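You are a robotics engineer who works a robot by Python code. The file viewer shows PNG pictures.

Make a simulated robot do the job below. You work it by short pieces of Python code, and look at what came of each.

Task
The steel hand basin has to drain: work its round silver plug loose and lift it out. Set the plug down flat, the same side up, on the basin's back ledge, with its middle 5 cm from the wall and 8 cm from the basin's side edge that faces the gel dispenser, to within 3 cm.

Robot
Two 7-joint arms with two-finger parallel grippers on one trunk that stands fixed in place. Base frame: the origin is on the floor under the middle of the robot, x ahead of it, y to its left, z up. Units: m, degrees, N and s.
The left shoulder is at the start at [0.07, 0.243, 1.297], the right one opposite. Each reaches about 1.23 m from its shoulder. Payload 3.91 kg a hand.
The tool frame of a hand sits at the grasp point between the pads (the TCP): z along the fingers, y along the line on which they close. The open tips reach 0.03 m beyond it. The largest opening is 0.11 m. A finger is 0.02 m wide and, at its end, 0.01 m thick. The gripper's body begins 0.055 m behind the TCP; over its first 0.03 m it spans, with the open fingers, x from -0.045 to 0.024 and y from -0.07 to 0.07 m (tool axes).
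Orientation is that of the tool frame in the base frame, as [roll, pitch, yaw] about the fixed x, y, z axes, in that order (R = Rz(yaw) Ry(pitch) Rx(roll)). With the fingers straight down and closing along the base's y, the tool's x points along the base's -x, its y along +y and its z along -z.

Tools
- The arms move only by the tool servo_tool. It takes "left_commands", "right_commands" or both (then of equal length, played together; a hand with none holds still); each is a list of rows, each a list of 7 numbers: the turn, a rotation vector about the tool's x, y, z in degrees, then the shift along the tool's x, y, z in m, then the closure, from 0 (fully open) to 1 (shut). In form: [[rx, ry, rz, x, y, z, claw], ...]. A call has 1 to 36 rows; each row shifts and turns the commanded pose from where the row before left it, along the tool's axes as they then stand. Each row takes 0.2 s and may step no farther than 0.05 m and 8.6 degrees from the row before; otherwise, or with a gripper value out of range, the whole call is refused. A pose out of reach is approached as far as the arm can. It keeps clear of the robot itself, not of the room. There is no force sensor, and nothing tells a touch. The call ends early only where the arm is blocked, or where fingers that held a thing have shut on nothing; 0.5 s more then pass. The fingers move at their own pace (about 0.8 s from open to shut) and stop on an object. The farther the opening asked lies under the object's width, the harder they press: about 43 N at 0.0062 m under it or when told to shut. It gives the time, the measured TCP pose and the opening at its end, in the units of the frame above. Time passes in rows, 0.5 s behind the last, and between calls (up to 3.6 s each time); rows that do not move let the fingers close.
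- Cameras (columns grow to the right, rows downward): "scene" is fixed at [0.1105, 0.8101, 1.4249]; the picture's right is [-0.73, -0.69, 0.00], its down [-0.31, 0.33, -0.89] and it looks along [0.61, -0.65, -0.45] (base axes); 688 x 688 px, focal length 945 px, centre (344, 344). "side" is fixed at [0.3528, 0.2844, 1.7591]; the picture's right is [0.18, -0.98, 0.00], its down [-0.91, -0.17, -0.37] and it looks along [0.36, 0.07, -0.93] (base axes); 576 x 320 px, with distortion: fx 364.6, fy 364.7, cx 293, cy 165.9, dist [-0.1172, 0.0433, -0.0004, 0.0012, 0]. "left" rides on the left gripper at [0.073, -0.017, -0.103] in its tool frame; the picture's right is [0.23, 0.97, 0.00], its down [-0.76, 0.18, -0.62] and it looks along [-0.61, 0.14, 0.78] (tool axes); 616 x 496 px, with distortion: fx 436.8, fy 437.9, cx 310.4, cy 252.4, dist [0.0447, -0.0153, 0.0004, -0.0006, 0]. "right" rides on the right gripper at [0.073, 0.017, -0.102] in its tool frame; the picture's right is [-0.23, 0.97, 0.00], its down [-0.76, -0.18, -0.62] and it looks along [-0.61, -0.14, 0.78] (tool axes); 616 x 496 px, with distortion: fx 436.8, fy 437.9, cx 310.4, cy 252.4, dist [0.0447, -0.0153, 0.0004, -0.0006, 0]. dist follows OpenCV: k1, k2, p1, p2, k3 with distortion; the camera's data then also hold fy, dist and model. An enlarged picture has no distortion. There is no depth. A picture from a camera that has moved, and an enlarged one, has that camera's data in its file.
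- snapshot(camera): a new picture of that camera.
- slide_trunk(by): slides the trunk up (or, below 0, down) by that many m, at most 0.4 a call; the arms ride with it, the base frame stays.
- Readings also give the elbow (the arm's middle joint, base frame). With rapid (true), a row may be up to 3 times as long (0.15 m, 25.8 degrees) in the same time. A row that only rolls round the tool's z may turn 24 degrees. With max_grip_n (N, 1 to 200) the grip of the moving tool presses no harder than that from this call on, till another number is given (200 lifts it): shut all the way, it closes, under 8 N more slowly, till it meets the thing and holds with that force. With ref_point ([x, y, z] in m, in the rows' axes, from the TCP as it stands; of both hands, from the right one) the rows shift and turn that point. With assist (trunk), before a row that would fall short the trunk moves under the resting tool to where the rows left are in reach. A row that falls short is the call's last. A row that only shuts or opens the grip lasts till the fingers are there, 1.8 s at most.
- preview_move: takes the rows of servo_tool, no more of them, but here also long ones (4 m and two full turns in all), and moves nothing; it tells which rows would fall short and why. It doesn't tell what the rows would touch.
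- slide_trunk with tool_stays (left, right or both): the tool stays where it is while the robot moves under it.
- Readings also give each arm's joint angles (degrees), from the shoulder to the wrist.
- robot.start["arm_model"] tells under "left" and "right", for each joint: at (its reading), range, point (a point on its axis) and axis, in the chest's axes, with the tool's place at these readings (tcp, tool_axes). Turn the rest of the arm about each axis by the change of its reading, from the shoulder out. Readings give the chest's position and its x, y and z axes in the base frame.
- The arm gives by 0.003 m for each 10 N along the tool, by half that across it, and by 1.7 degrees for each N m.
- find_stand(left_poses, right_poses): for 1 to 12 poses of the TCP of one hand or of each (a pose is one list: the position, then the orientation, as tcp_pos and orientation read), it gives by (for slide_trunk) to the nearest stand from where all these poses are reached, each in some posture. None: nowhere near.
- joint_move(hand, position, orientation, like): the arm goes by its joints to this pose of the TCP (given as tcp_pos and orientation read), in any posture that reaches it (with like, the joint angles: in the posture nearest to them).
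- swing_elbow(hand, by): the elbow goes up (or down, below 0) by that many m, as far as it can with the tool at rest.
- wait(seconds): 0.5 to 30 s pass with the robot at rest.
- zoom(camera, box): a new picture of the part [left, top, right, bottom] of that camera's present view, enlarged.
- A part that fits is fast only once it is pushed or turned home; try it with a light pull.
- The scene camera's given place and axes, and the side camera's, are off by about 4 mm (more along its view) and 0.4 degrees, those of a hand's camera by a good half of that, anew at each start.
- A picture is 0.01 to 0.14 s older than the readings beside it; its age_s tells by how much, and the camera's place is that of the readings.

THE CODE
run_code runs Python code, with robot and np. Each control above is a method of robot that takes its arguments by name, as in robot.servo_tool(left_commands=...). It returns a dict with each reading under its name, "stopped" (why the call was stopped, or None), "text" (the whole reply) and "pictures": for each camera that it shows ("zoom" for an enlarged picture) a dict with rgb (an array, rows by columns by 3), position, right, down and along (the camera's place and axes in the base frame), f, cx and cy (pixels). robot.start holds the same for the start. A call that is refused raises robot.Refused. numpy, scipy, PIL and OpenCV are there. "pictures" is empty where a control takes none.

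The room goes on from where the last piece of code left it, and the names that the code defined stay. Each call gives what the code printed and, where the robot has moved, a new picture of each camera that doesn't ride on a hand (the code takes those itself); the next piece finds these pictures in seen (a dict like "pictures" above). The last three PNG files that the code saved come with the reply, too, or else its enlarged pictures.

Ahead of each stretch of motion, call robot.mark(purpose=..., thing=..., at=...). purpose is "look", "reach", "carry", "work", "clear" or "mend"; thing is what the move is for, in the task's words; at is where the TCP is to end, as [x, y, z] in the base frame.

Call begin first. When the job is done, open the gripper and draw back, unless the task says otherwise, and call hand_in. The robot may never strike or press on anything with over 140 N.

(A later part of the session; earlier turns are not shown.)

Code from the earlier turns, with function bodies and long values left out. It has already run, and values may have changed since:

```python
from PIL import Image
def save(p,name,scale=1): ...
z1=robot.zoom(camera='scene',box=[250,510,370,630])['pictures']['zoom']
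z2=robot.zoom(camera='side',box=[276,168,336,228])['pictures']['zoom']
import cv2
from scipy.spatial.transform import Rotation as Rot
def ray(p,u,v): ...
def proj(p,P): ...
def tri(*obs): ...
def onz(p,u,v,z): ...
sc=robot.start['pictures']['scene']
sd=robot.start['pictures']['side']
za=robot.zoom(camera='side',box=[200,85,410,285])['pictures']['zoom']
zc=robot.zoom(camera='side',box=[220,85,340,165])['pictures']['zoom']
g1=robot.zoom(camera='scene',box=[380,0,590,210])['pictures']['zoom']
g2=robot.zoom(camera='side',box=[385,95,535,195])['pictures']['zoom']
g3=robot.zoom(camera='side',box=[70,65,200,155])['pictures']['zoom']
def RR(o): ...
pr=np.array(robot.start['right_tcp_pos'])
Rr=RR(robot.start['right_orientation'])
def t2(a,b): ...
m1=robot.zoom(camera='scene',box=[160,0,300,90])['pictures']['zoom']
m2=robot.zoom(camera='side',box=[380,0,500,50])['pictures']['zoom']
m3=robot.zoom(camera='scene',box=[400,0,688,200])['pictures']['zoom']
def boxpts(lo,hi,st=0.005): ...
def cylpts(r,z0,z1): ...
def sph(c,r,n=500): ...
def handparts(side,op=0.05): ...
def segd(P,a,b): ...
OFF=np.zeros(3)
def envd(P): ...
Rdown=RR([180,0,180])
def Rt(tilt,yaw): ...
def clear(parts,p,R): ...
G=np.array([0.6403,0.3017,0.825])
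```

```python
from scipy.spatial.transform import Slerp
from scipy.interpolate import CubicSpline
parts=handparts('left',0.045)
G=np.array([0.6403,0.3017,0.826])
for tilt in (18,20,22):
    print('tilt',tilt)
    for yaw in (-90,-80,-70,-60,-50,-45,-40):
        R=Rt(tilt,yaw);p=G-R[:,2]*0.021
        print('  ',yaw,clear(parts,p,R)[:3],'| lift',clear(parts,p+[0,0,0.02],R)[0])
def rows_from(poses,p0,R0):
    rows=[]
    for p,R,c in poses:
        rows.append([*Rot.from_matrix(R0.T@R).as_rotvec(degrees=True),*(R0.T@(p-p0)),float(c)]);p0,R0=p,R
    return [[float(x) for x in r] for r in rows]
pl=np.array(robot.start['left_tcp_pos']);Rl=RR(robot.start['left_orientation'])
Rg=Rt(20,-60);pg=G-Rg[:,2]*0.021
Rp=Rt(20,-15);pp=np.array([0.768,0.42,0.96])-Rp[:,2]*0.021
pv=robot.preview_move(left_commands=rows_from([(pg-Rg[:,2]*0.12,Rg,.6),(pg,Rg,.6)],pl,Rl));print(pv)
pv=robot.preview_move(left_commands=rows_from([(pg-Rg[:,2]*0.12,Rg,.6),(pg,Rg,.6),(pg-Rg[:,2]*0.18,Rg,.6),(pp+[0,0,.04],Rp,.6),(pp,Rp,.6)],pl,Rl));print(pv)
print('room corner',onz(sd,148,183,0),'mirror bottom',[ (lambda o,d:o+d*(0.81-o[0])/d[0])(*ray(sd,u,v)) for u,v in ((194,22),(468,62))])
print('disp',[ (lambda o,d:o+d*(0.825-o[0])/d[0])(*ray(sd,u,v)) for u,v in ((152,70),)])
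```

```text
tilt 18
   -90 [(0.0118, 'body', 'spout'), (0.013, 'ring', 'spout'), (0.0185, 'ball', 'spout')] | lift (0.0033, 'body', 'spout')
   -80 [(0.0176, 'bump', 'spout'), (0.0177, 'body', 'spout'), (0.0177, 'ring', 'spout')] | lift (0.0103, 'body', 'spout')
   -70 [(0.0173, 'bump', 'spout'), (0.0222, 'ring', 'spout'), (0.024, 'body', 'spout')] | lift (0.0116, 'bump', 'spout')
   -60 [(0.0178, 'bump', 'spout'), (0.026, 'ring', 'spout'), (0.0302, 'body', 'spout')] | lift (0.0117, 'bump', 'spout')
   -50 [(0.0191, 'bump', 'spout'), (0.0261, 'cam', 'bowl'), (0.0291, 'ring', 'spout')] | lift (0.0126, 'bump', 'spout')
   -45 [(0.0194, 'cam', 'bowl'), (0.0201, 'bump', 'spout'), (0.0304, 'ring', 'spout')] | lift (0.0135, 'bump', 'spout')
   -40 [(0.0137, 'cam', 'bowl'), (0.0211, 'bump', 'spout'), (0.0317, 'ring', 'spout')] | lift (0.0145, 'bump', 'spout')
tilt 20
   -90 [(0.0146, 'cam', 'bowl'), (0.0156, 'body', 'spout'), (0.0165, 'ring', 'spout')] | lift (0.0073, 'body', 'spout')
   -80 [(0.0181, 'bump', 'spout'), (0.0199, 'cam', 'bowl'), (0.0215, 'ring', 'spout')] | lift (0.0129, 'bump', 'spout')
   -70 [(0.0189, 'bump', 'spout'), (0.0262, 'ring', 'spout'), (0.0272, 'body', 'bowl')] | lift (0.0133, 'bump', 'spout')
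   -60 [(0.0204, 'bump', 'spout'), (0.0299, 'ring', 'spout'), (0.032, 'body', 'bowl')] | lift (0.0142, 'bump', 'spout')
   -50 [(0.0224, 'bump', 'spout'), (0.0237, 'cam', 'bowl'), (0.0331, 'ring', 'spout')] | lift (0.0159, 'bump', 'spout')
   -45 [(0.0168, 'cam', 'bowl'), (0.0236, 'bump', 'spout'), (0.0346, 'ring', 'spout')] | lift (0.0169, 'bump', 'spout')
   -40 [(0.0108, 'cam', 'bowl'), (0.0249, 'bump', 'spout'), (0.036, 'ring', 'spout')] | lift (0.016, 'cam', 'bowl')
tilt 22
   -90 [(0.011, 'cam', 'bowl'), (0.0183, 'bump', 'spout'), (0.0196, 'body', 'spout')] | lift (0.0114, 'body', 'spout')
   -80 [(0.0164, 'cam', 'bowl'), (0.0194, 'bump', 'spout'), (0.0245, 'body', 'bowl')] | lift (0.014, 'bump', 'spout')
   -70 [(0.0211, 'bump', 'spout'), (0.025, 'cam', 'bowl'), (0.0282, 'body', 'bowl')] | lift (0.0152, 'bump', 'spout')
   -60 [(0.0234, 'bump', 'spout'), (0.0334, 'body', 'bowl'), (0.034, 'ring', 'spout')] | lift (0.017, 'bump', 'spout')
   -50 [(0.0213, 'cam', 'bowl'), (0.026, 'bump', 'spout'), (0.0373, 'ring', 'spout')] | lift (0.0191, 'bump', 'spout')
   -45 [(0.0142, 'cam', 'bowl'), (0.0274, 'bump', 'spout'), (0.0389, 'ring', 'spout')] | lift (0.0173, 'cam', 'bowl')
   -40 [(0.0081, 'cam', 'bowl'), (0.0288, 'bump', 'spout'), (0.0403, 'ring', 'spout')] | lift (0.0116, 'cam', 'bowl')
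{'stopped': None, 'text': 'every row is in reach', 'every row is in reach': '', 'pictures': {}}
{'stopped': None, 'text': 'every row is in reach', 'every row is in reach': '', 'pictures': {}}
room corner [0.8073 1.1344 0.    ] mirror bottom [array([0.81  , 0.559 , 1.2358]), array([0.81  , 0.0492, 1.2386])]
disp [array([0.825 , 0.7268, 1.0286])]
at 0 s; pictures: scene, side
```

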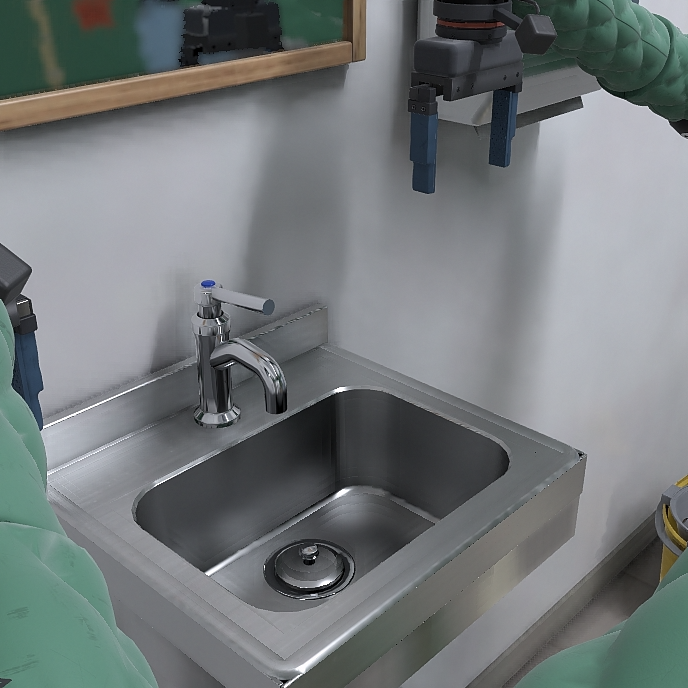

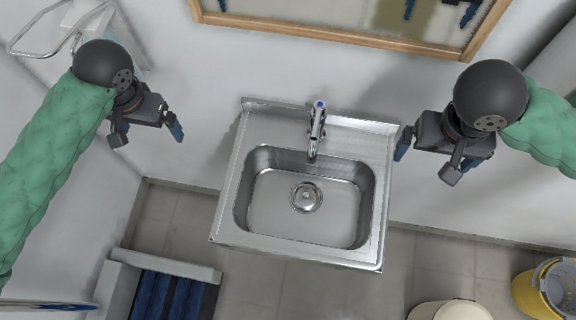

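```python
from scipy.interpolate import PchipInterpolator
def path(wps,n):
    P=np.array([w[0] for w in wps]);Rs=Rot.from_matrix(np.array([w[1] for w in wps]));C=[w[2] for w in wps]
    seg=np.linalg.norm(np.diff(P,axis=0),axis=1)+0.1*np.array([(Rs[i].inv()*Rs[i+1]).magnitude() for i in range(len(wps)-1)])+1e-6
    s=np.r_[0,np.cumsum(seg)];s/=s[-1]
    f=PchipInterpolator(s,P);sl=Slerp(s,Rs)
    t=np.arange(1,n+1)/n;u=np.clip(0.75*(0.5-0.5*np.cos(np.pi*t))+0.25*t,0,1)
    return [(f(x),sl(x).as_matrix(),float(np.interp(x,s,C))) for x in u]
TILT=21;YAW=-62
Rg=Rt(TILT,YAW);pg=G-Rg[:,2]*0.021
pre=pg-Rg[:,2]*0.085+np.array([-0.015,0.004,0])
print(pg,pre)
P1=path([(pl,Rl,0),(np.array([0.598,0.41,1.035]),Rt(17,-50),0.5),(pre,Rg,0.58)],14)
for p,R,c in P1+path([(pre,Rg,.58),(pg+[0,0,0.015],Rg,.58),(pg,Rg,.58)],8): print(p,round(c,2),clear(handparts('left',0.11*(1-c)),p,R)[:2])
rows=rows_from(P1,pl,Rl)
print(np.linalg.norm(np.array(rows)[:,:3],axis=1).max(),np.linalg.norm(np.array(rows)[:,3:6],axis=1).max())
print(robot.preview_move(left_commands=rows)['text'])
```

```text
[0.6368 0.3083 0.8456] [0.6075 0.3392 0.925 ]
[0.6263 0.6177 1.1268] 0.02 [(0.1465, 'ball', 'wall'), (0.1526, 'bump', 'wall')]
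[0.6223 0.6006 1.1255] 0.05 [(0.154, 'ball', 'wall'), (0.1567, 'bump', 'wall')]
[0.6173 0.5779 1.122 ] 0.1 [(0.1621, 'bump', 'wall'), (0.1635, 'ball', 'wall')]
[0.612  0.5508 1.1152] 0.16 [(0.1683, 'bump', 'wall'), (0.1741, 'ball', 'wall')]
[0.6071 0.5211 1.1043] 0.22 [(0.1747, 'bump', 'wall'), (0.1758, 'fing', 'bowl')]
[0.6029 0.4903 1.0895] 0.29 [(0.1606, 'fing', 'bowl'), (0.1628, 'fing', 'lever')]
[0.6    0.4601 1.0714] 0.37 [(0.1425, 'fing', 'bowl'), (0.1482, 'fing', 'lever')]
[0.5984 0.4317 1.0517] 0.44 [(0.1229, 'fing', 'bowl'), (0.1256, 'bump', 'lever')]
[0.598  0.4061 1.0317] 0.5 [(0.1047, 'fing', 'bowl'), (0.1057, 'bump', 'lever')]
[0.5992 0.3845 1.0071] 0.53 [(0.0858, 'bump', 'lever'), (0.0886, 'fing', 'bowl')]
[0.6014 0.367  0.9797] 0.55 [(0.0761, 'bump', 'lever'), (0.077, 'fing', 'spout')]
[0.6039 0.3538 0.955 ] 0.56 [(0.0591, 'bump', 'spout'), (0.0637, 'fing', 'spout')]
[0.606  0.3446 0.9363] 0.57 [(0.0491, 'bump', 'spout'), (0.0596, 'fing', 'spout')]
[0.6075 0.3392 0.925 ] 0.58 [(0.0449, 'bump', 'spout'), (0.0549, 'body', 'bowl')]
[0.6112 0.3353 0.9211] 0.58 [(0.0396, 'bump', 'spout'), (0.0495, 'body', 'spout')]
[0.6177 0.3285 0.9134] 0.58 [(0.0304, 'bump', 'spout'), (0.0403, 'body', 'spout')]
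[0.6251 0.3206 0.9022] 0.58 [(0.0205, 'bump', 'spout'), (0.0309, 'body', 'spout')]
[0.6316 0.3138 0.8886] 0.58 [(0.0158, 'bump', 'spout'), (0.027, 'body', 'spout')]
[0.6355 0.3097 0.8743] 0.58 [(0.0146, 'bump', 'spout'), (0.0269, 'body', 'spout')]
[0.6368 0.3083 0.8614] 0.58 [(0.0163, 'bump', 'spout'), (0.0286, 'ring', 'spout')]
[0.6368 0.3083 0.8513] 0.58 [(0.019, 'bump', 'spout'), (0.0296, 'ring', 'spout')]
[0.6368 0.3083 0.8456] 0.58 [(0.0214, 'bump', 'spout'), (0.0311, 'ring', 'spout')]
7.807779307130609 0.035323984128209335
every row is in reach
at 0 s; pictures: scene, side
```

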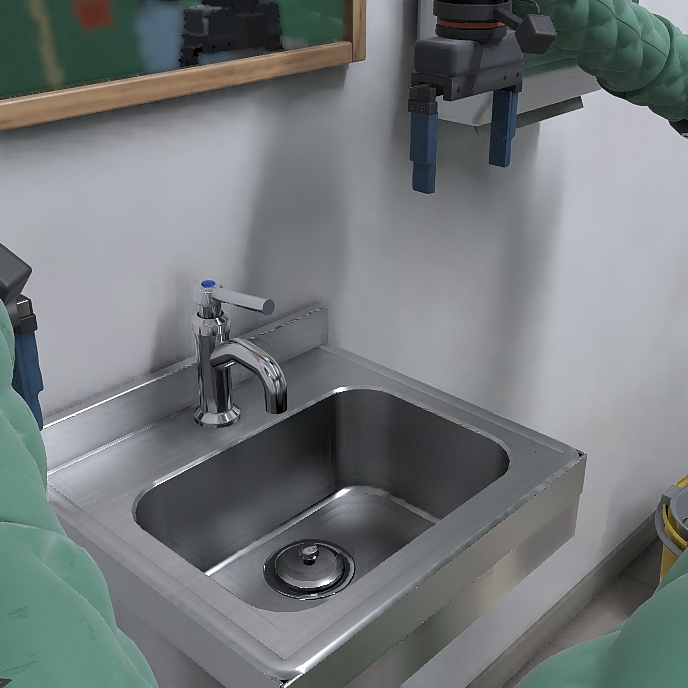

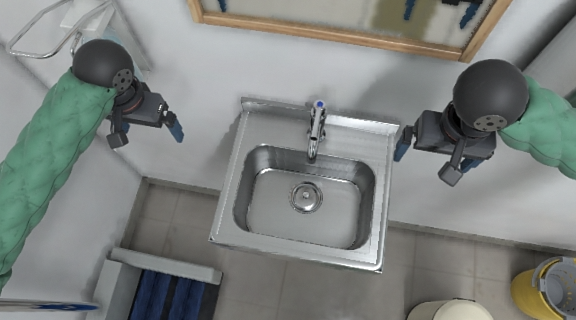

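```python
robot.mark(purpose='reach',thing='round silver plug',at=[float(x) for x in pg])
cmd=[pl,Rl]
def go(poses,**k):
    global cmd,last
    r=robot.servo_tool(left_commands=rows_from(poses,*cmd),**k)
    cmd=[poses[-1][0],poses[-1][1]];last=r
    print(r['text']);print('stopped',r['stopped'])
    print('err',np.array(r['left_tcp_pos'])-cmd[0],Rot.from_matrix(RR(r['left_orientation'])@cmd[1].T).as_rotvec(degrees=True))
    return r
r1=go(P1)
l1=robot.snapshot(camera='left')['pictures']['left']
print({a:b for a,b in l1.items() if a!='rgb'})
uv=proj(l1,[[0.6403,0.3017,0.83],[0.6403,0.3017,0.804]]);print(uv)
save(l1,'l1.png',2)
```

```text
time_s: 4.3
left_tcp_pos: [0.6061, 0.3366, 0.9279]
left_orientation: [-179.9, 20.9, 118.1]
left_opening: 0.045
left_joint angles: [19.2, 62.9, -29.7, 124.7, 70.3, -77.9, -17.7]
left_elbow: [0.1864, 0.7175, 1.0601]
right_tcp_pos: [0.6365, 0.0867, 1.1928]
right_orientation: [-179.9, -0.1, -180.0]
right_opening: 0.1099
right_joint angles: [75.8, 17.4, -64.0, 111.3, 84.0, -114.7, 89.4]
right_elbow: [0.582, -0.3753, 1.1816]
left joints allow a turn about the tool's z of: [150.0, -210.0]
trunk travel left (down, up): [-0.742, 0.198]
chest position: [0.0106, 0.0043, 1.2964]
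chest axes: [[1.0, -0.0001, -0.0083], [0.0, 1.0, -0.0034], [0.0083, 0.0034, 1.0]]
stopped None
err [-0.0014 -0.0026  0.0029] [0.0443 0.1294 0.0642]
{'position': array([0.5413, 0.4193, 0.998 ]), 'right': array([ 0.7584,  0.6463, -0.084 ]), 'down': array([ 0.3902, -0.347 ,  0.8528]), 'along': array([ 0.5221, -0.6796, -0.5153]), 'f': 436.8, 'cx': 310.4, 'cy': 252.4, 'fy': 437.9, 'dist': array([ 0.0447, -0.0153,  0.0004, -0.0006,  0.    ]), 'model': 'radial', 'age_s': 0.107}
[[336.8748 123.8416]
 [339.5233  88.8687]]
at 4 s; pictures: scene, side, l1.png
```

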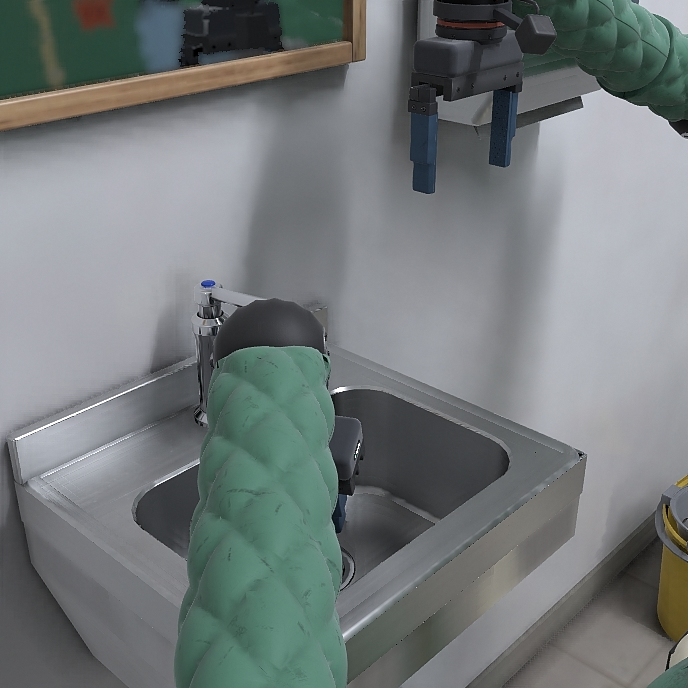

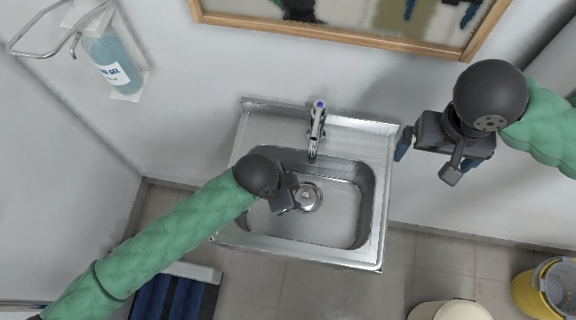

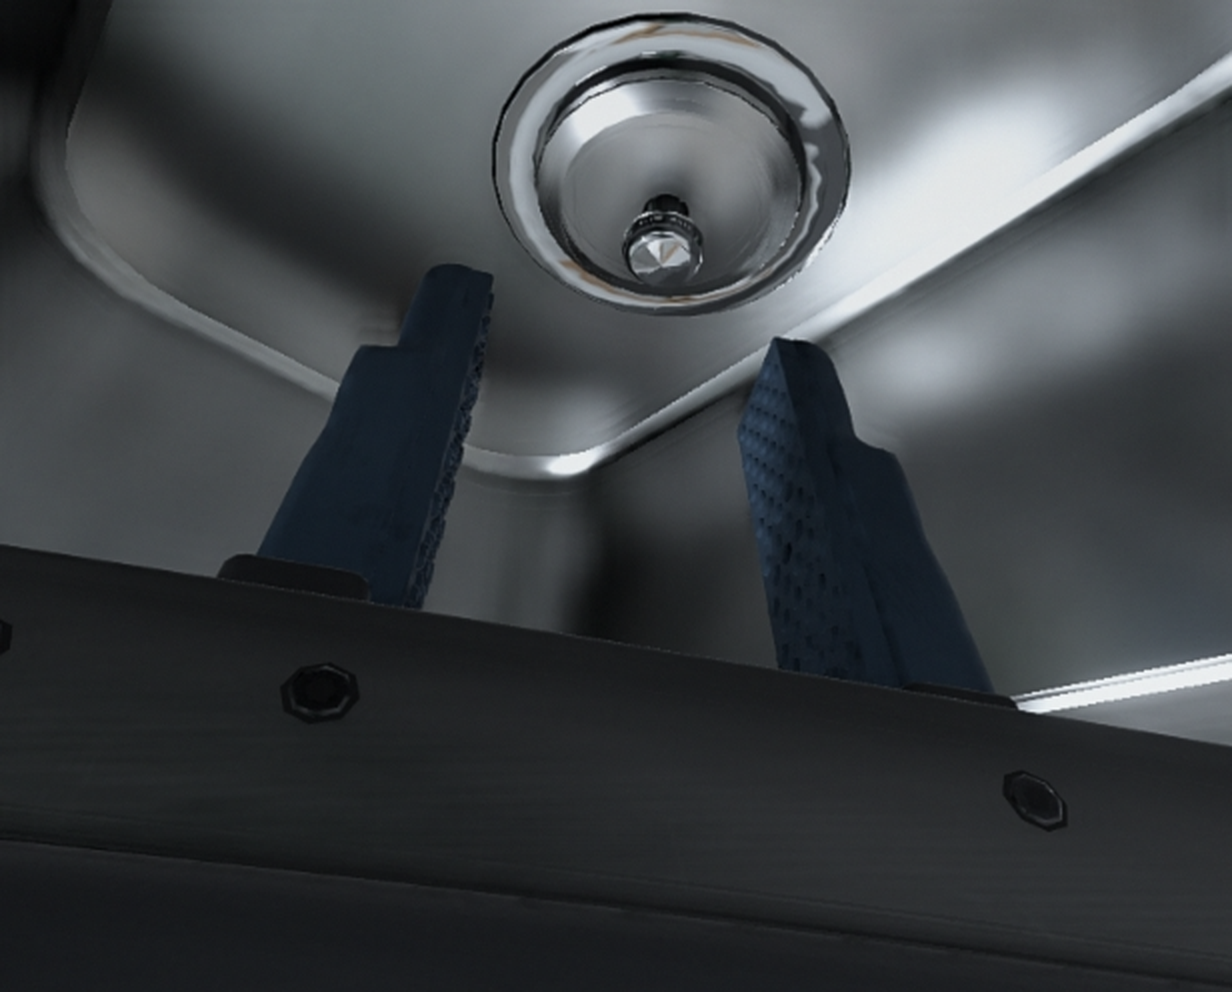

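```python
h1=robot.zoom(camera='left',box=[230,0,440,169])['pictures']['zoom']
h2=robot.zoom(camera='left',box=[190,100,450,309])['pictures']['zoom']
s1=robot.zoom(camera='scene',box=[0,350,230,580])['pictures']['zoom']
print({a:b for a,b in h1.items() if a!='rgb'})
def mark(p,pts,name,scale=2,col=(255,0,0)):
    im=cv2.resize(np.asarray(p['rgb']).astype(np.uint8),None,fx=scale,fy=scale,interpolation=cv2.INTER_CUBIC)
    im=(255*(im/255.)**0.75).astype(np.uint8)
    for u,v in proj(p,pts): cv2.circle(im,(int(round(u*scale)),int(round(v*scale))),2,col,-1)
    Image.fromarray(im).save(name)
def circ(c,r,z,n=36):
    a=np.linspace(0,2*np.pi,n,endpoint=False);return np.stack([c[0]+r*np.cos(a),c[1]+r*np.sin(a),z+0*a],1)
mark(h1,np.vstack([circ(G,0.0455,0.804),circ(G,0.034,0.808),[[G[0],G[1],0.83]]]),'h1.png')
p1=np.array(r1['left_tcp_pos']);R1=RR(r1['left_orientation'])
print('cam in tool',R1.T@(l1['position']-p1))
tips=np.array([[x,y,z] for x in (-.01,.01) for y in (-.0225,.0225) for z in (0.03,0,)])
mark(h2,tips@R1.T+p1,'h2.png')
save(s1,'s1.png',1.5)
```

```text
{'position': array([0.5413, 0.4193, 0.998 ]), 'right': array([ 0.7584,  0.6463, -0.084 ]), 'down': array([ 0.3902, -0.347 ,  0.8528]), 'along': array([ 0.5221, -0.6796, -0.5153]), 'f': 1286.5, 'cx': 236.0, 'cy': 738.0, 'age_s': 0.107}
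cam in tool [ 0.0717 -0.0184 -0.1024]
at 4 s; pictures: h1.png, h2.png, s1.png
```

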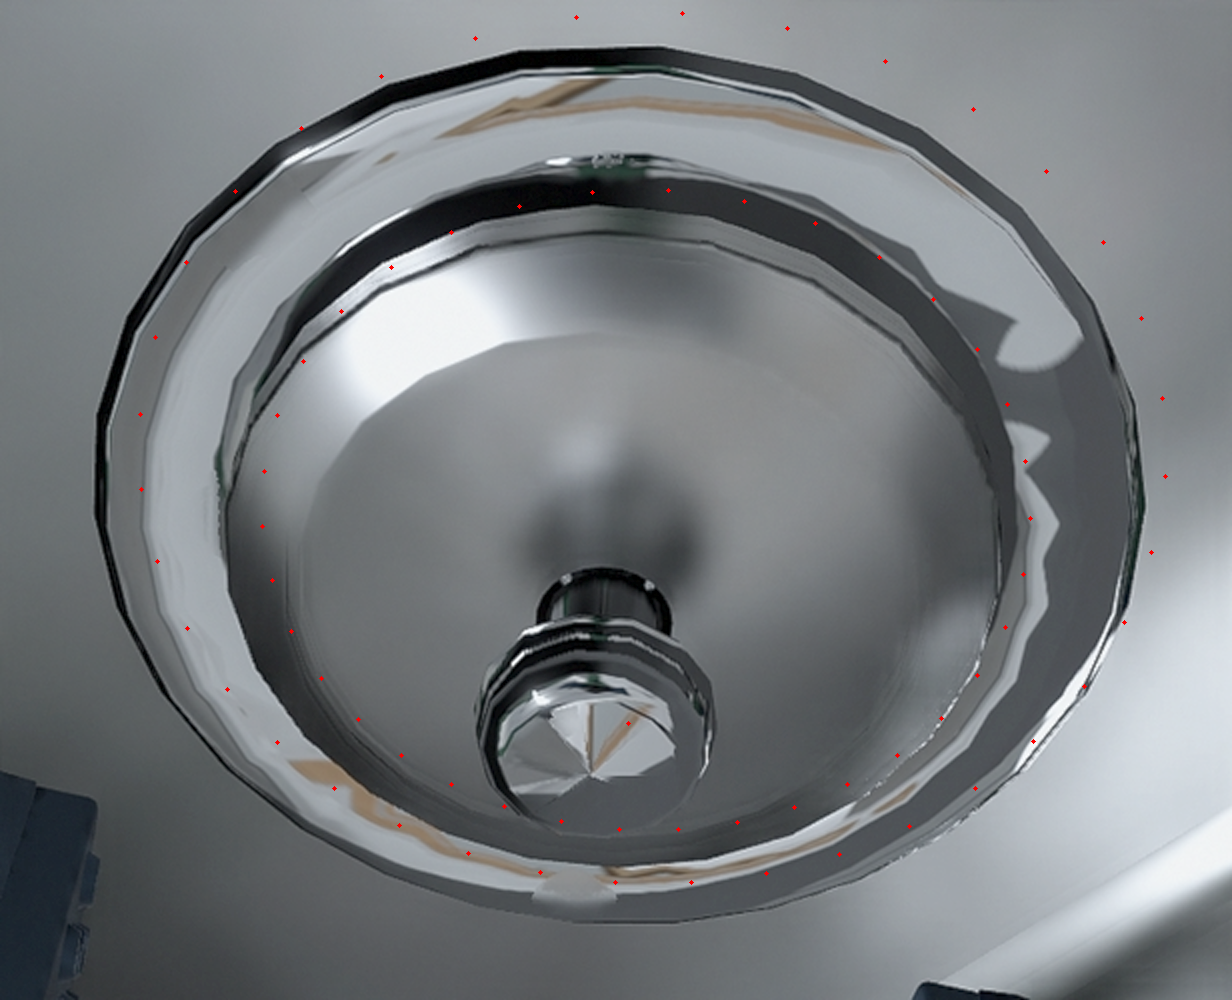

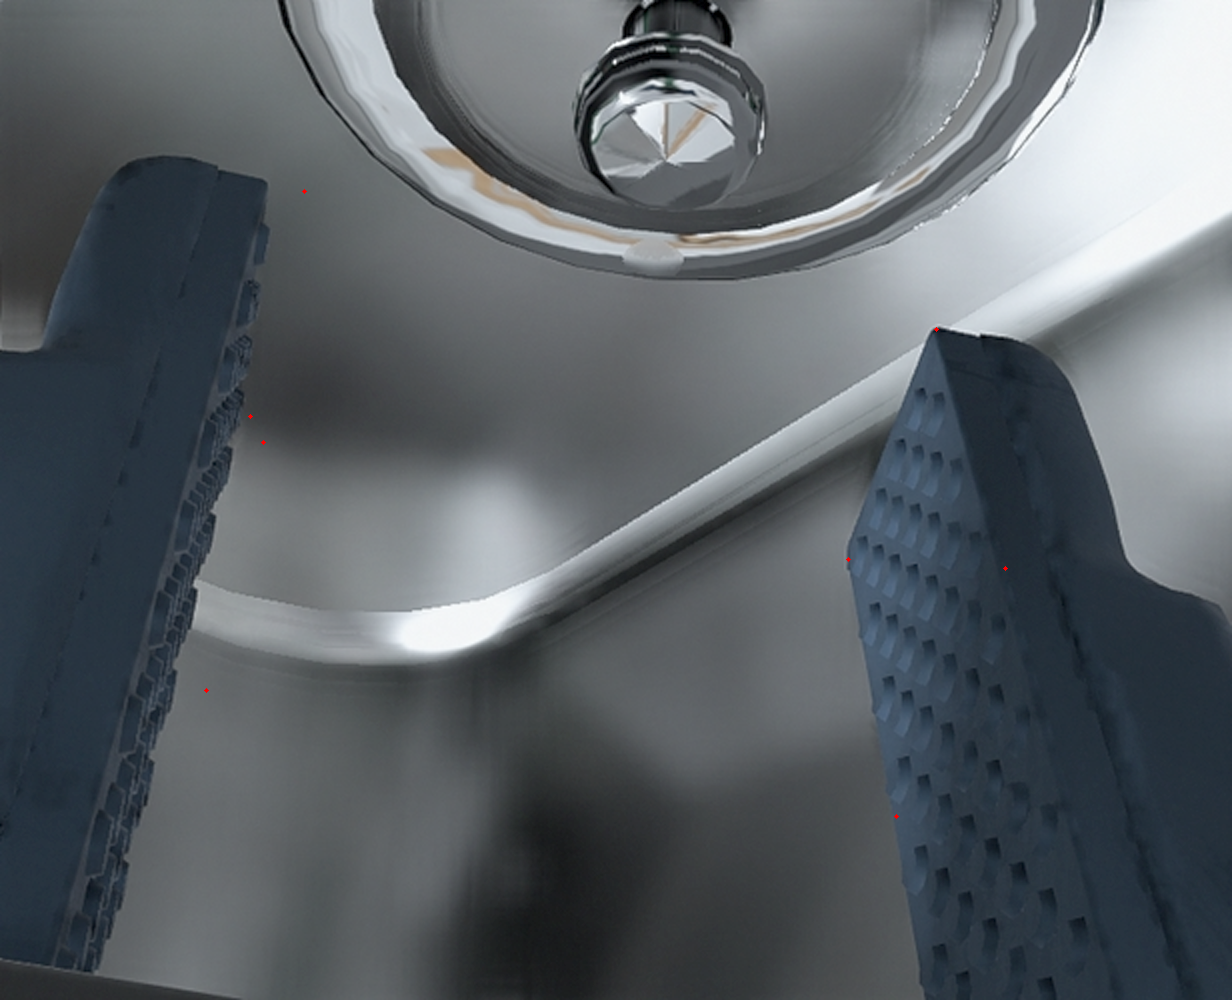

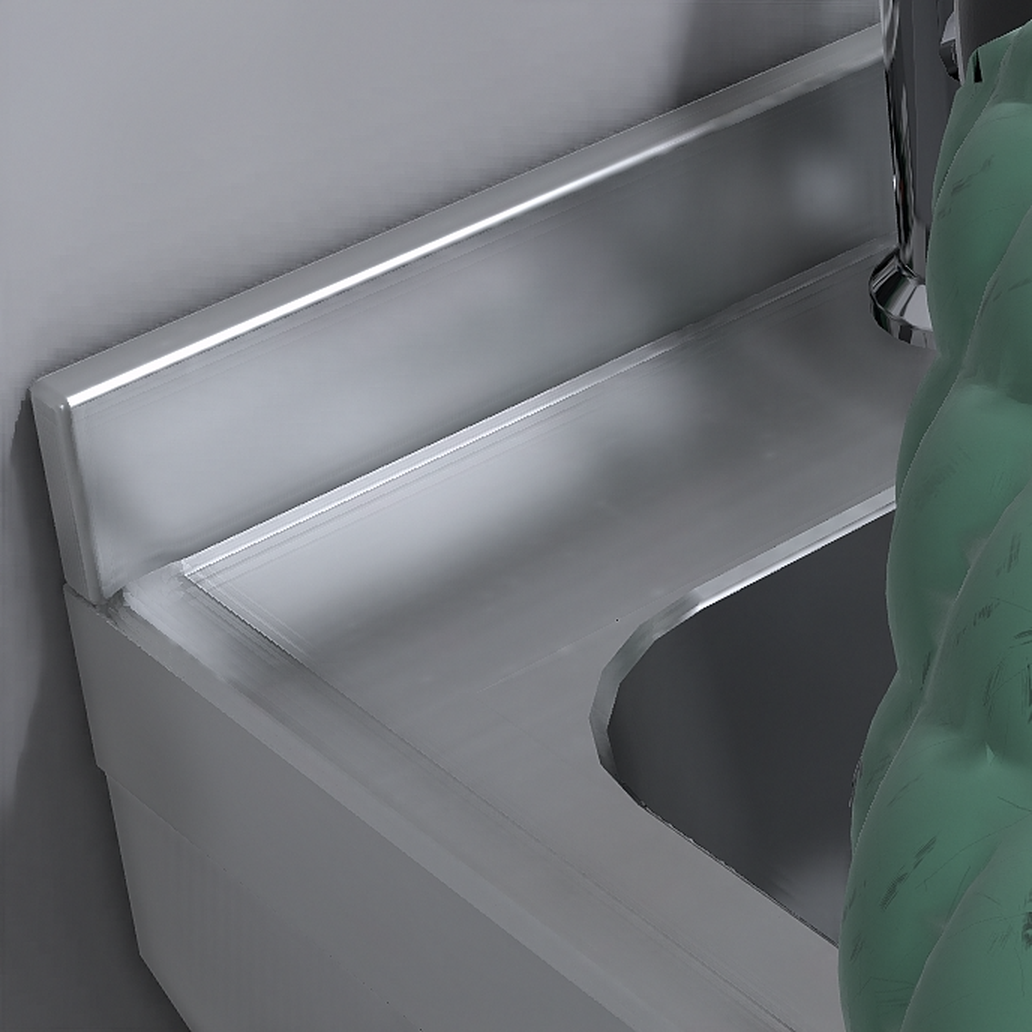

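```python
from scipy.optimize import least_squares
fl=np.array([(520,50),(665,46),(800,73),(922,129),(1018,207),(1090,305),(1135,403),(1147,502),(1131,604),(1092,693),(1035,767),(953,833),(860,880),(766,909),(668,923),(570,920),(467,902),(376,870),(290,820),(218,762),(160,692),(116,610),(94,514),(97,412),(127,315),(185,223),(272,147),(388,85)])/2
def fitc(p,uv,r=None,z=None):
    def res(x):
        zz=x[2] if z is None else z; rr=r if z is None else x[2]
        return [np.linalg.norm(onz(p,u,v,zz)[:2]-x[:2])-rr for u,v in uv]
    s=least_squares(res,[*onz(p,*np.mean(uv,0),z or 0.805)[:2],0.805 if z is None else 0.04]);return s.x,np.std(s.fun)
for r in (0.045,0.0455,0.046): print(r,fitc(h1,fl,r=r))
fs=np.array([(76,350),(100,282),(160,216),(240,178),(350,165),(470,186),(555,236),(598,300),(604,350),(575,420),(490,490),(400,512),(310,517),(220,500),(150,468),(100,420)])
for z in (0.804,0.808): print('scene',z,fitc(z1,fs,z=z))
print('apex h+scene',tri((h1,295,387.5),(z1,337,214)))
print('apex h+side',tri((h1,295,387.5),(z2,288.5,140)))
print('apex all',tri((h1,295,387.5),(z2,288.5,140),(z1,337,214)))
for z in (0.83,0.833,0.836): print(z,onz(h1,295,387.5,z))
# fingers in hand camera
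for uv in ((267,180),(937,329)):
    o,d=ray(h2,uv[0]/2,uv[1]/2);o=R1.T@(o-p1);d=R1.T@d;print('tip at z=.03',o+d*(0.03-o[2])/d[2])
print('upstand back top',tri((s1,33/1.5,382/1.5),(zc,270/2,95/2)))
print('upstand front top',tri((s1,66/1.5,403/1.5),(zc,266/2,126/2)))
print('ledge inner corner',tri((s1,186/1.5,577/1.5),(zc,329/2,221/2)))
print('outer corner',tri((s1,100/1.5,608/1.5),(zc,279/2,205/2)))
z4=robot.zoom(camera='side',box=[225,140,345,225])['pictures']['zoom']
mark(z4,np.vstack([tips,[[0,0,-.19],[0.073,-0.017,-0.103]],[[x,y,z] for x in (-.024,.024) for y in (-.056,.056) for z in (-.055,)],[[-.045,y,-.055] for y in (-.015,.015)]])@R1.T+p1,'z4.png')
```

```text
0.045 (array([0.6359, 0.303 , 0.8143]), np.float64(0.00018068119714897512))
0.0455 (array([0.6369, 0.3017, 0.8122]), np.float64(0.00018268876600431493))
0.046 (array([0.638 , 0.3005, 0.8102]), np.float64(0.00018469633485990175))
scene 0.804 (array([0.6396, 0.3018, 0.0456]), np.float64(0.0004598586157064972))
scene 0.808 (array([0.6362, 0.3051, 0.0454]), np.float64(0.00045689608637354404))
apex h+scene (array([0.6467, 0.2925, 0.8225]), [0.0025, 0.0025])
apex h+side (array([0.6376, 0.3016, 0.8386]), [0.0007, 0.0007])
apex all (array([0.6393, 0.3012, 0.8332]), [0.003, 0.001, 0.0027])
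0.83 [0.642  0.2951 0.83  ]
0.833 [0.6402 0.2973 0.833 ]
0.836 [0.6384 0.2996 0.836 ]
tip at z=.03 [ 0.0102 -0.025   0.03  ]
tip at z=.03 [0.01   0.0226 0.03  ]
upstand back top (array([0.8176, 0.5011, 0.9744]), [0.0021, 0.0021])
upstand front top (array([0.8069, 0.5   , 0.9737]), [0.002, 0.002])
ledge inner corner (array([0.8026, 0.4841, 0.9264]), [0.0022, 0.0022])
outer corner (array([0.8055, 0.5017, 0.9264]), [0.0022, 0.0022])
at 4 s; pictures: z4.png
```

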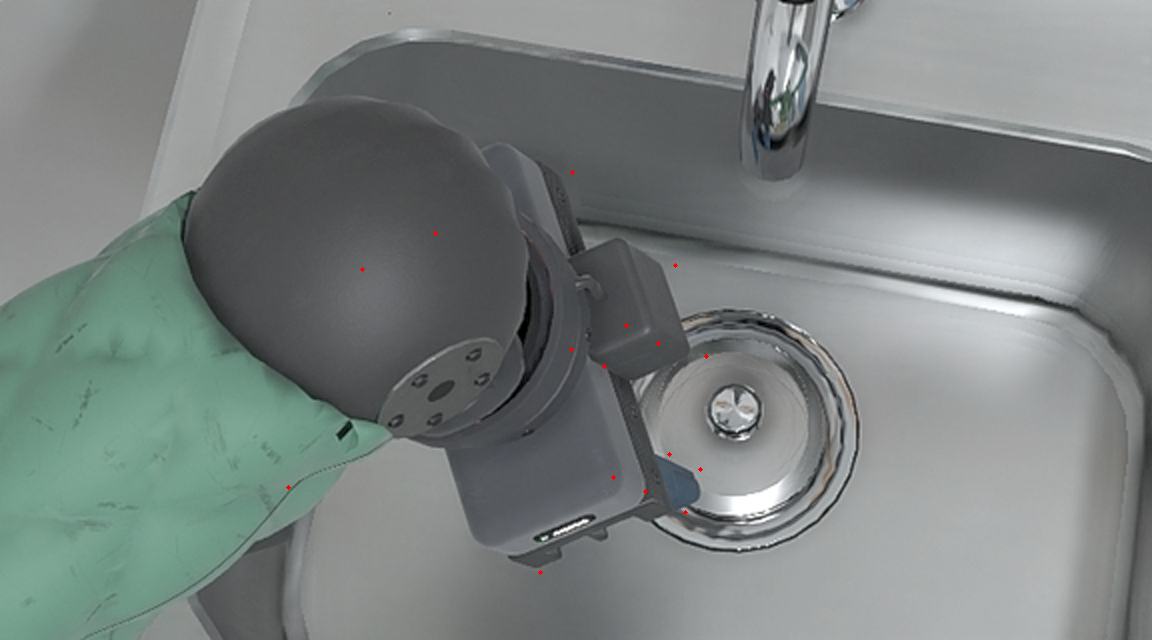

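```python
OFF=np.array([-0.0035,0,0.008])
G=np.array([0.637,0.3016,0.834])
cmd=[p1+R1@np.array([0,-0.0012,0]),cmd[1]]
pg=G-Rg[:,2]*0.021
near=pg-Rg[:,2]*0.008
P2=path([(cmd[0],Rg,.58),(pg-Rg[:,2]*0.04+[-0.007,0.002,0],Rg,.6),(near,Rg,.63)],8)
for p,R,c in P2: print(p,clear(handparts('left',0.11*(1-c)),p,R)[:2])
robot.mark(purpose='reach',thing='round silver plug',at=[float(x) for x in pg])
r2=go(P2)
p2=np.array(r2['left_tcp_pos']);R2=RR(r2['left_orientation'])
h3=robot.zoom(camera='left',box=[140,0,480,274])['pictures']['zoom']
print(R2.T@(h3['position']-p2))
mark(h3,np.vstack([circ(G,0.0455,0.812),circ(G,0.034,0.816),[[G[0],G[1],0.838]]]),'h3.png')
z5=robot.zoom(camera='side',box=[235,135,355,220])['pictures']['zoom'];save(z5,'z5.png',2)
```

```text
[0.6066 0.3347 0.9238] [(0.0399, 'bump', 'spout'), (0.0493, 'body', 'spout')]
[0.6096 0.3321 0.9162] [(0.0357, 'bump', 'spout'), (0.0448, 'cam', 'bowl')]
[0.6137 0.3284 0.9059] [(0.0308, 'bump', 'spout'), (0.0389, 'cam', 'bowl')]
[0.6184 0.3241 0.8942] [(0.028, 'bump', 'spout'), (0.0343, 'cam', 'bowl')]
[0.6232 0.3196 0.8825] [(0.0254, 'bump', 'spout'), (0.0316, 'cam', 'bowl')]
[0.6274 0.3155 0.8724] [(0.0231, 'bump', 'spout'), (0.0313, 'cam', 'bowl')]
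[0.6305 0.3124 0.865 ] [(0.0213, 'bump', 'spout'), (0.033, 'cam', 'bowl')]
[0.6321 0.3108 0.8611] [(0.0203, 'bump', 'spout'), (0.0315, 'ring', 'spout')]
time_s: 6.2
left_tcp_pos: [0.6329, 0.3107, 0.8604]
left_orientation: [-179.8, 20.9, 118.1]
left_opening: 0.042
left_joint angles: [19.8, 56.6, -34.2, 118.9, 64.4, -76.4, -19.7]
left_elbow: [0.2043, 0.6832, 1.0105]
right_tcp_pos: [0.6367, 0.0866, 1.1927]
right_orientation: [-179.9, -0.1, -180.0]
right_opening: 0.1099
right_joint angles: [75.8, 17.4, -64.0, 111.3, 84.0, -114.7, 89.4]
right_elbow: [0.584, -0.368, 1.1823]
left joints allow a turn about the tool's z of: [150.0, -220.0]
trunk travel left (down, up): [-0.742, 0.198]
chest position: [0.0111, 0.0039, 1.2964]
chest axes: [[1.0, 0.0, -0.0086], [0.0, 1.0, -0.0031], [0.0086, 0.0031, 1.0]]
stopped None
err [ 0.0008 -0.0001 -0.0007] [0.0004 0.2119 0.0285]
[ 0.0713 -0.0173 -0.1039]
at 6 s; pictures: scene, side, h3.png, z5.png
```

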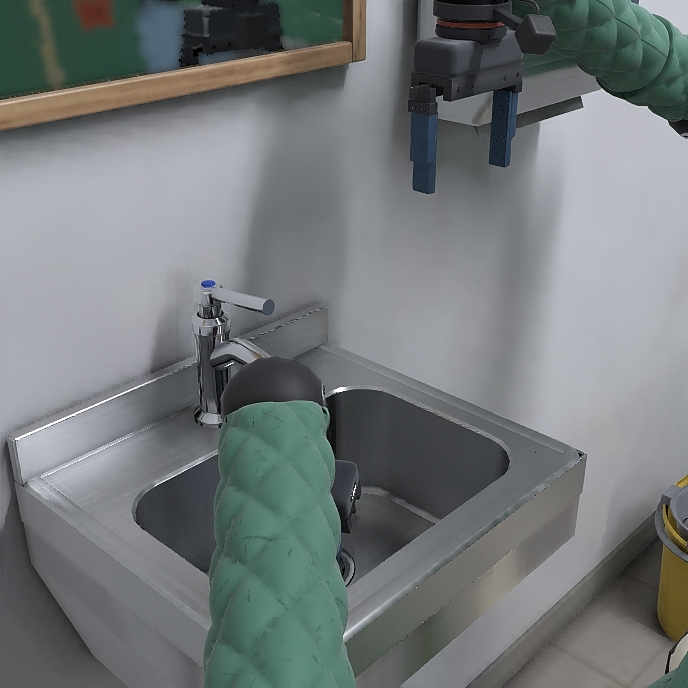

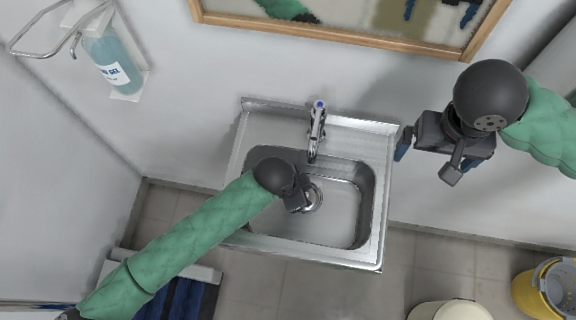

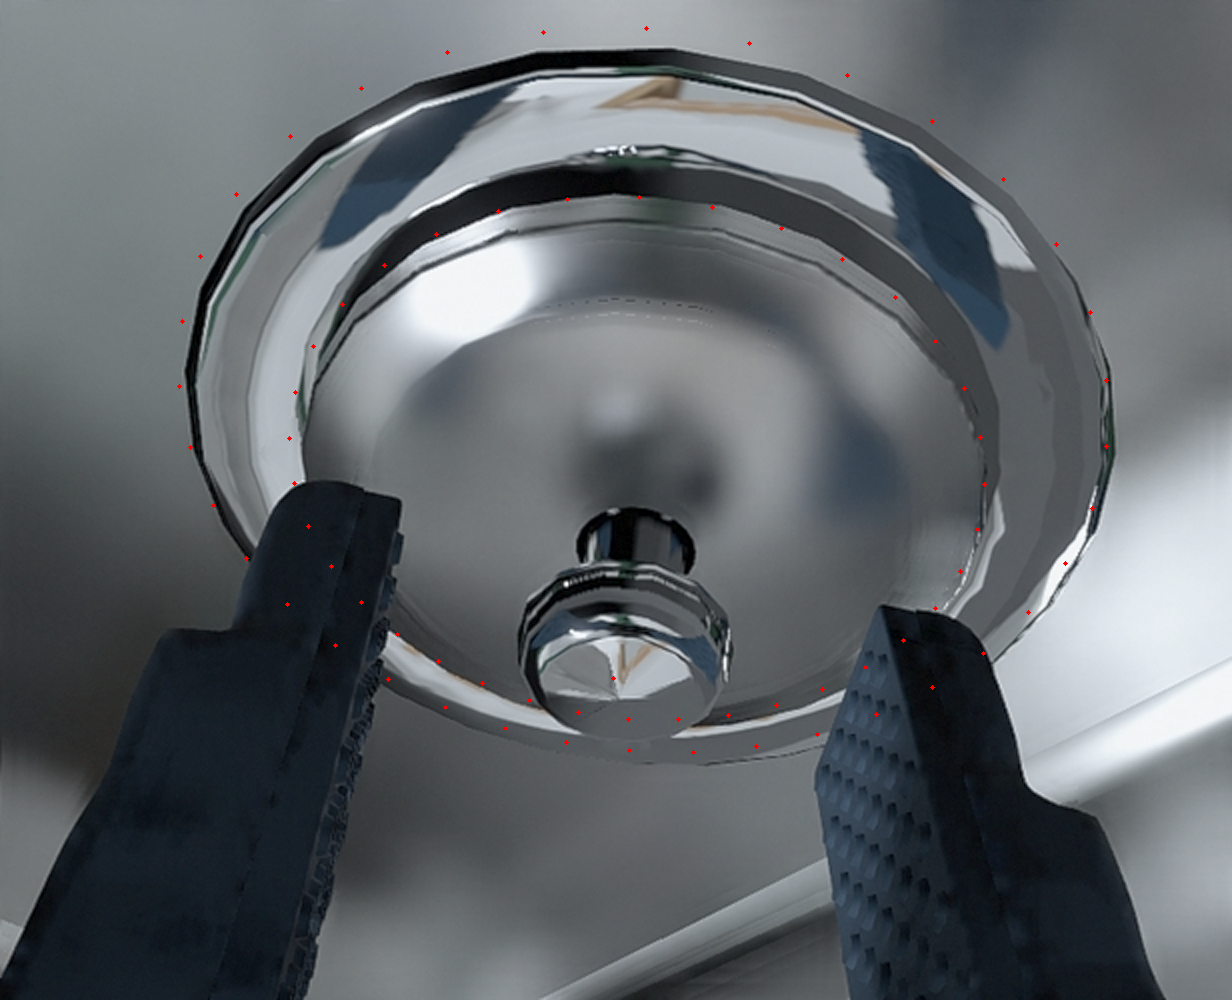

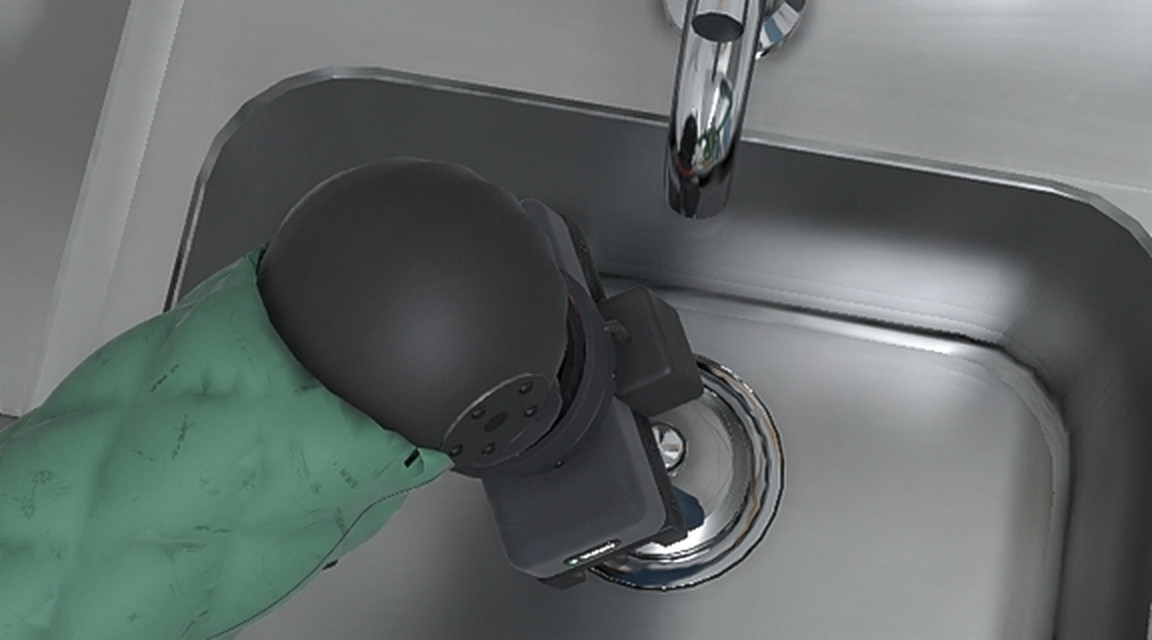

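```python
fl3=np.array([(543,51),(672,48),(806,72),(916,124),(1003,194),(1072,280),(1108,364),(1115,450),(1100,525),(1062,596),(790,752),(700,766),(600,761),(510,745),(430,712),(249,560),(215,505),(192,440),(185,370),(198,286),(240,205),(316,137),(416,83)])/2
for r in (0.045,0.0455): 
    x,e=fitc(h3,fl3,r=r);print(r,x,e,R2.T@(x-p2))
    o,d=ray(h3,619/2,699/2);t=(x[:2]-o[:2])@d[:2]/(d[:2]@d[:2]);A=o+t*d;print(' apex',A,R2.T@(A-p2))
print(tri((h1,295,387.5),(h3,619/2,699/2)))
for uv in ((402,501),(880,604),(815,772)):
    o,d=ray(h3,uv[0]/2,uv[1]/2);o=R2.T@(o-p2);d=R2.T@d;print('tip at z=.03',o+d*(0.03-o[2])/d[2],o+d*(0.0285-o[2])/d[2])
```

```text
0.045 [0.6372 0.3028 0.8149] 0.00032306718630657446 [0.0078 0.0002 0.0457]
 apex [0.6371 0.3027 0.841 ] [-0.0015  0.      0.0213]
0.0455 [0.6379 0.3017 0.8136] 0.0003266568217096678 [0.0071 0.0004 0.0474]
 apex [0.6379 0.3017 0.84  ] [-0.0023  0.0002  0.0227]
(array([0.6338, 0.3062, 0.8447]), [0.0006, 0.0006])
tip at z=.03 [ 0.0088 -0.0223  0.03  ] [ 0.0095 -0.0222  0.0285]
tip at z=.03 [0.0089 0.0225 0.03  ] [0.0096 0.022  0.0285]
tip at z=.03 [-0.0103  0.0223  0.03  ] [-0.0094  0.0218  0.0285]
at 6 s; pictures: none, as the robot has not moved
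```

```python
pg=cmd[0]+Rg[:,2]*0.0045
r3=go([(cmd[0]+Rg[:,2]*0.003,Rg,0.66),(pg,Rg,0.72),(pg,Rg,1.0)])
p3=np.array(r3['left_tcp_pos']);R3=RR(r3['left_orientation'])
h4=robot.zoom(camera='left',box=[140,0,480,274])['pictures']['zoom'];print(h4['position'],h3['position'])
mark(h4,[[0.6375,0.3022,0.8405]],'h4.png')
```

```text
time_s: 7.3
left_tcp_pos: [0.6325, 0.3098, 0.8569]
left_orientation: [-180.0, 20.7, 118.0]
left_opening: 0.0192
left_joint angles: [19.6, 56.4, -34.4, 118.7, 63.7, -76.1, -19.7]
left_elbow: [0.2046, 0.6776, 1.0092]
right_tcp_pos: [0.6366, 0.0867, 1.1927]
right_orientation: [-179.9, -0.1, -180.0]
right_opening: 0.1099
right_joint angles: [75.8, 17.4, -64.0, 111.3, 84.0, -114.7, 89.4]
right_elbow: [0.584, -0.368, 1.1823]
left joints allow a turn about the tool's z of: [150.0, -220.0]
trunk travel left (down, up): [-0.742, 0.198]
chest position: [0.0096, 0.0032, 1.2955]
chest axes: [[1.0, 0.0, -0.0084], [0.0, 1.0, -0.003], [0.0084, 0.003, 1.0]]
stopped None
err [-0.0004  0.0004  0.    ] [0.2649 0.1408 0.    ]
[0.5686 0.3925 0.9271] [0.5691 0.3942 0.9321]
at 7 s; pictures: scene, side, h4.png
```

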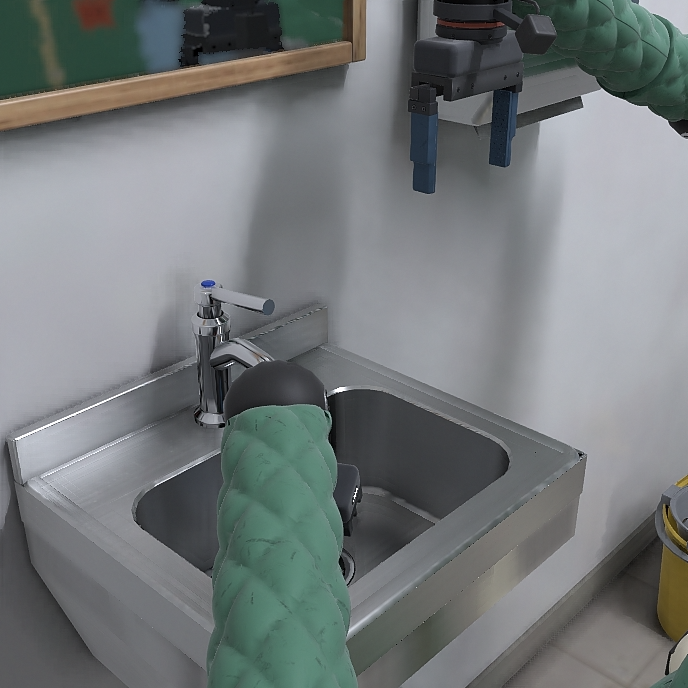

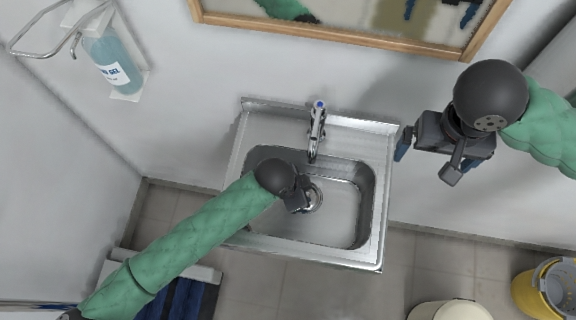

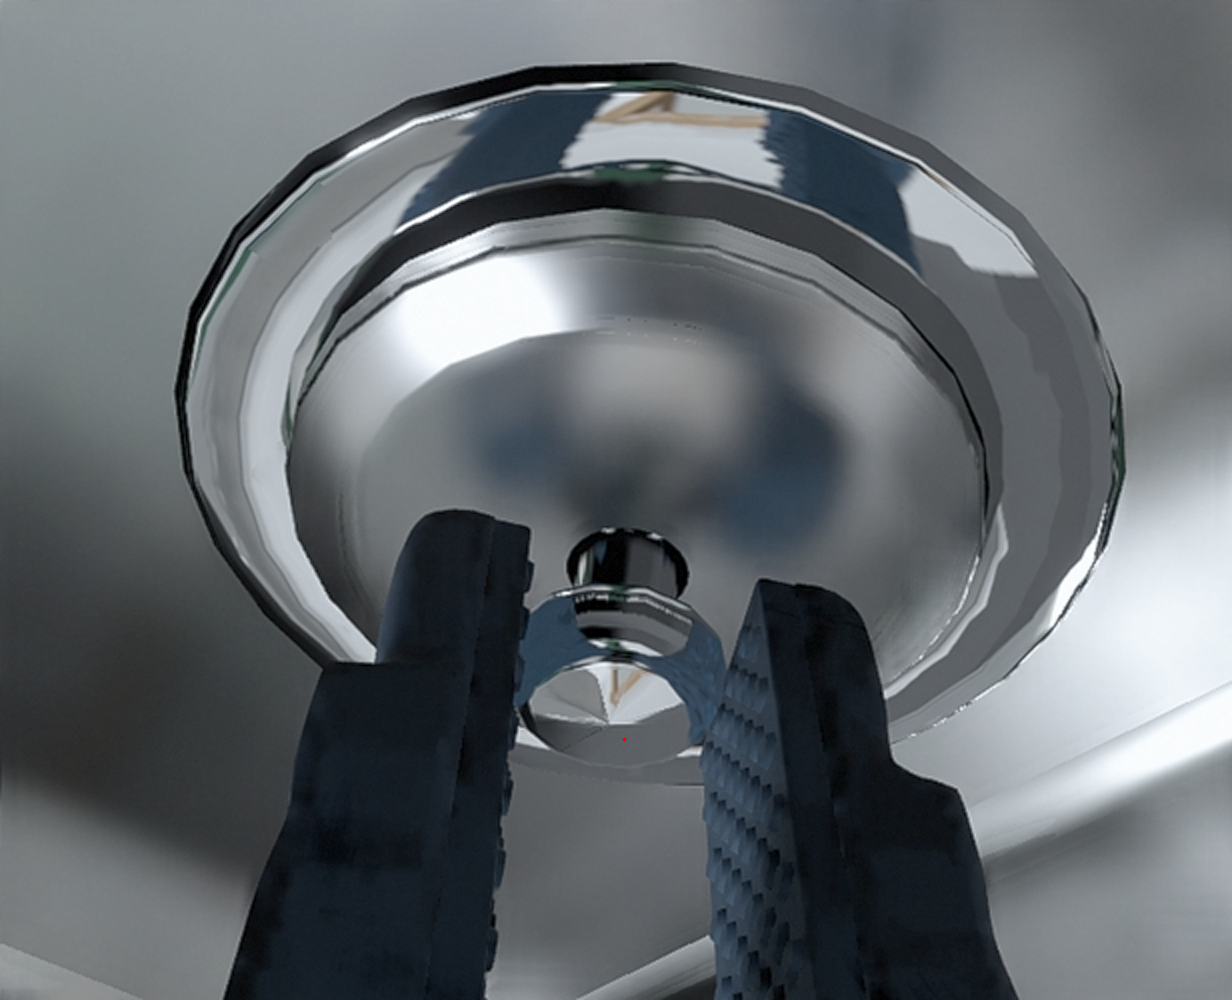

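```python
KT=np.array([0.0,0,0.0212])
K0=pg+Rg@KT;print(K0)
def kpose(K,yaw,c=1.0,tilt=TILT):
    R=Rt(tilt,yaw);return (np.array(K)-R@KT,R,c)
tw=[6,12,7,0,-7,-12,-6,0];up=[0.001,0.002,0.003,0.004,0.005,0.006,0.007,0.008]
P4=[kpose(K0+[0,0,u],YAW+a) for a,u in zip(tw,up)]
print([clear(handparts('left',0.02),p,R)[0] for p,R,c in P4])
robot.mark(purpose='work',thing='round silver plug',at=[float(x) for x in P4[-1][0]])
r4=go(P4)
h5=robot.zoom(camera='left',box=[140,0,480,274])['pictures']['zoom'];print(h5['position'])
mark(h5,[[0.6375,0.3022,0.8405]],'h5.png')
```

```text
[0.6364 0.3026 0.8371]
[(0.0216, 'bump', 'spout'), (0.0224, 'cam', 'bowl'), (0.0212, 'bump', 'spout'), (0.0192, 'bump', 'spout'), (0.0174, 'bump', 'spout'), (0.0162, 'bump', 'spout'), (0.0171, 'bump', 'spout'), (0.0181, 'bump', 'spout')]
time_s: 9.3
left_tcp_pos: [0.634, 0.3096, 0.8642]
left_orientation: [-179.8, 20.9, 117.8]
left_opening: 0.0192
left_joint angles: [20.0, 56.5, -34.0, 118.9, 64.6, -76.7, -20.0]
left_elbow: [0.2059, 0.6799, 1.0128]
right_tcp_pos: [0.6364, 0.0865, 1.193]
right_orientation: [-179.9, -0.1, -180.0]
right_opening: 0.1099
right_joint angles: [75.8, 17.4, -64.0, 111.3, 84.0, -114.7, 89.4]
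right_elbow: [0.5843, -0.3763, 1.1817]
left joints allow a turn about the tool's z of: [150.0, -220.0]
trunk travel left (down, up): [-0.742, 0.198]
chest position: [0.0095, 0.0033, 1.2958]
chest axes: [[1.0, -0.0001, -0.0084], [0.0001, 1.0, -0.0031], [0.0084, 0.0031, 1.0]]
stopped None
err [ 0.0011  0.0002 -0.0007] [ 0.001   0.2119 -0.2715]
[0.5707 0.3943 0.935 ]
at 9 s; pictures: scene, side, h5.png
```

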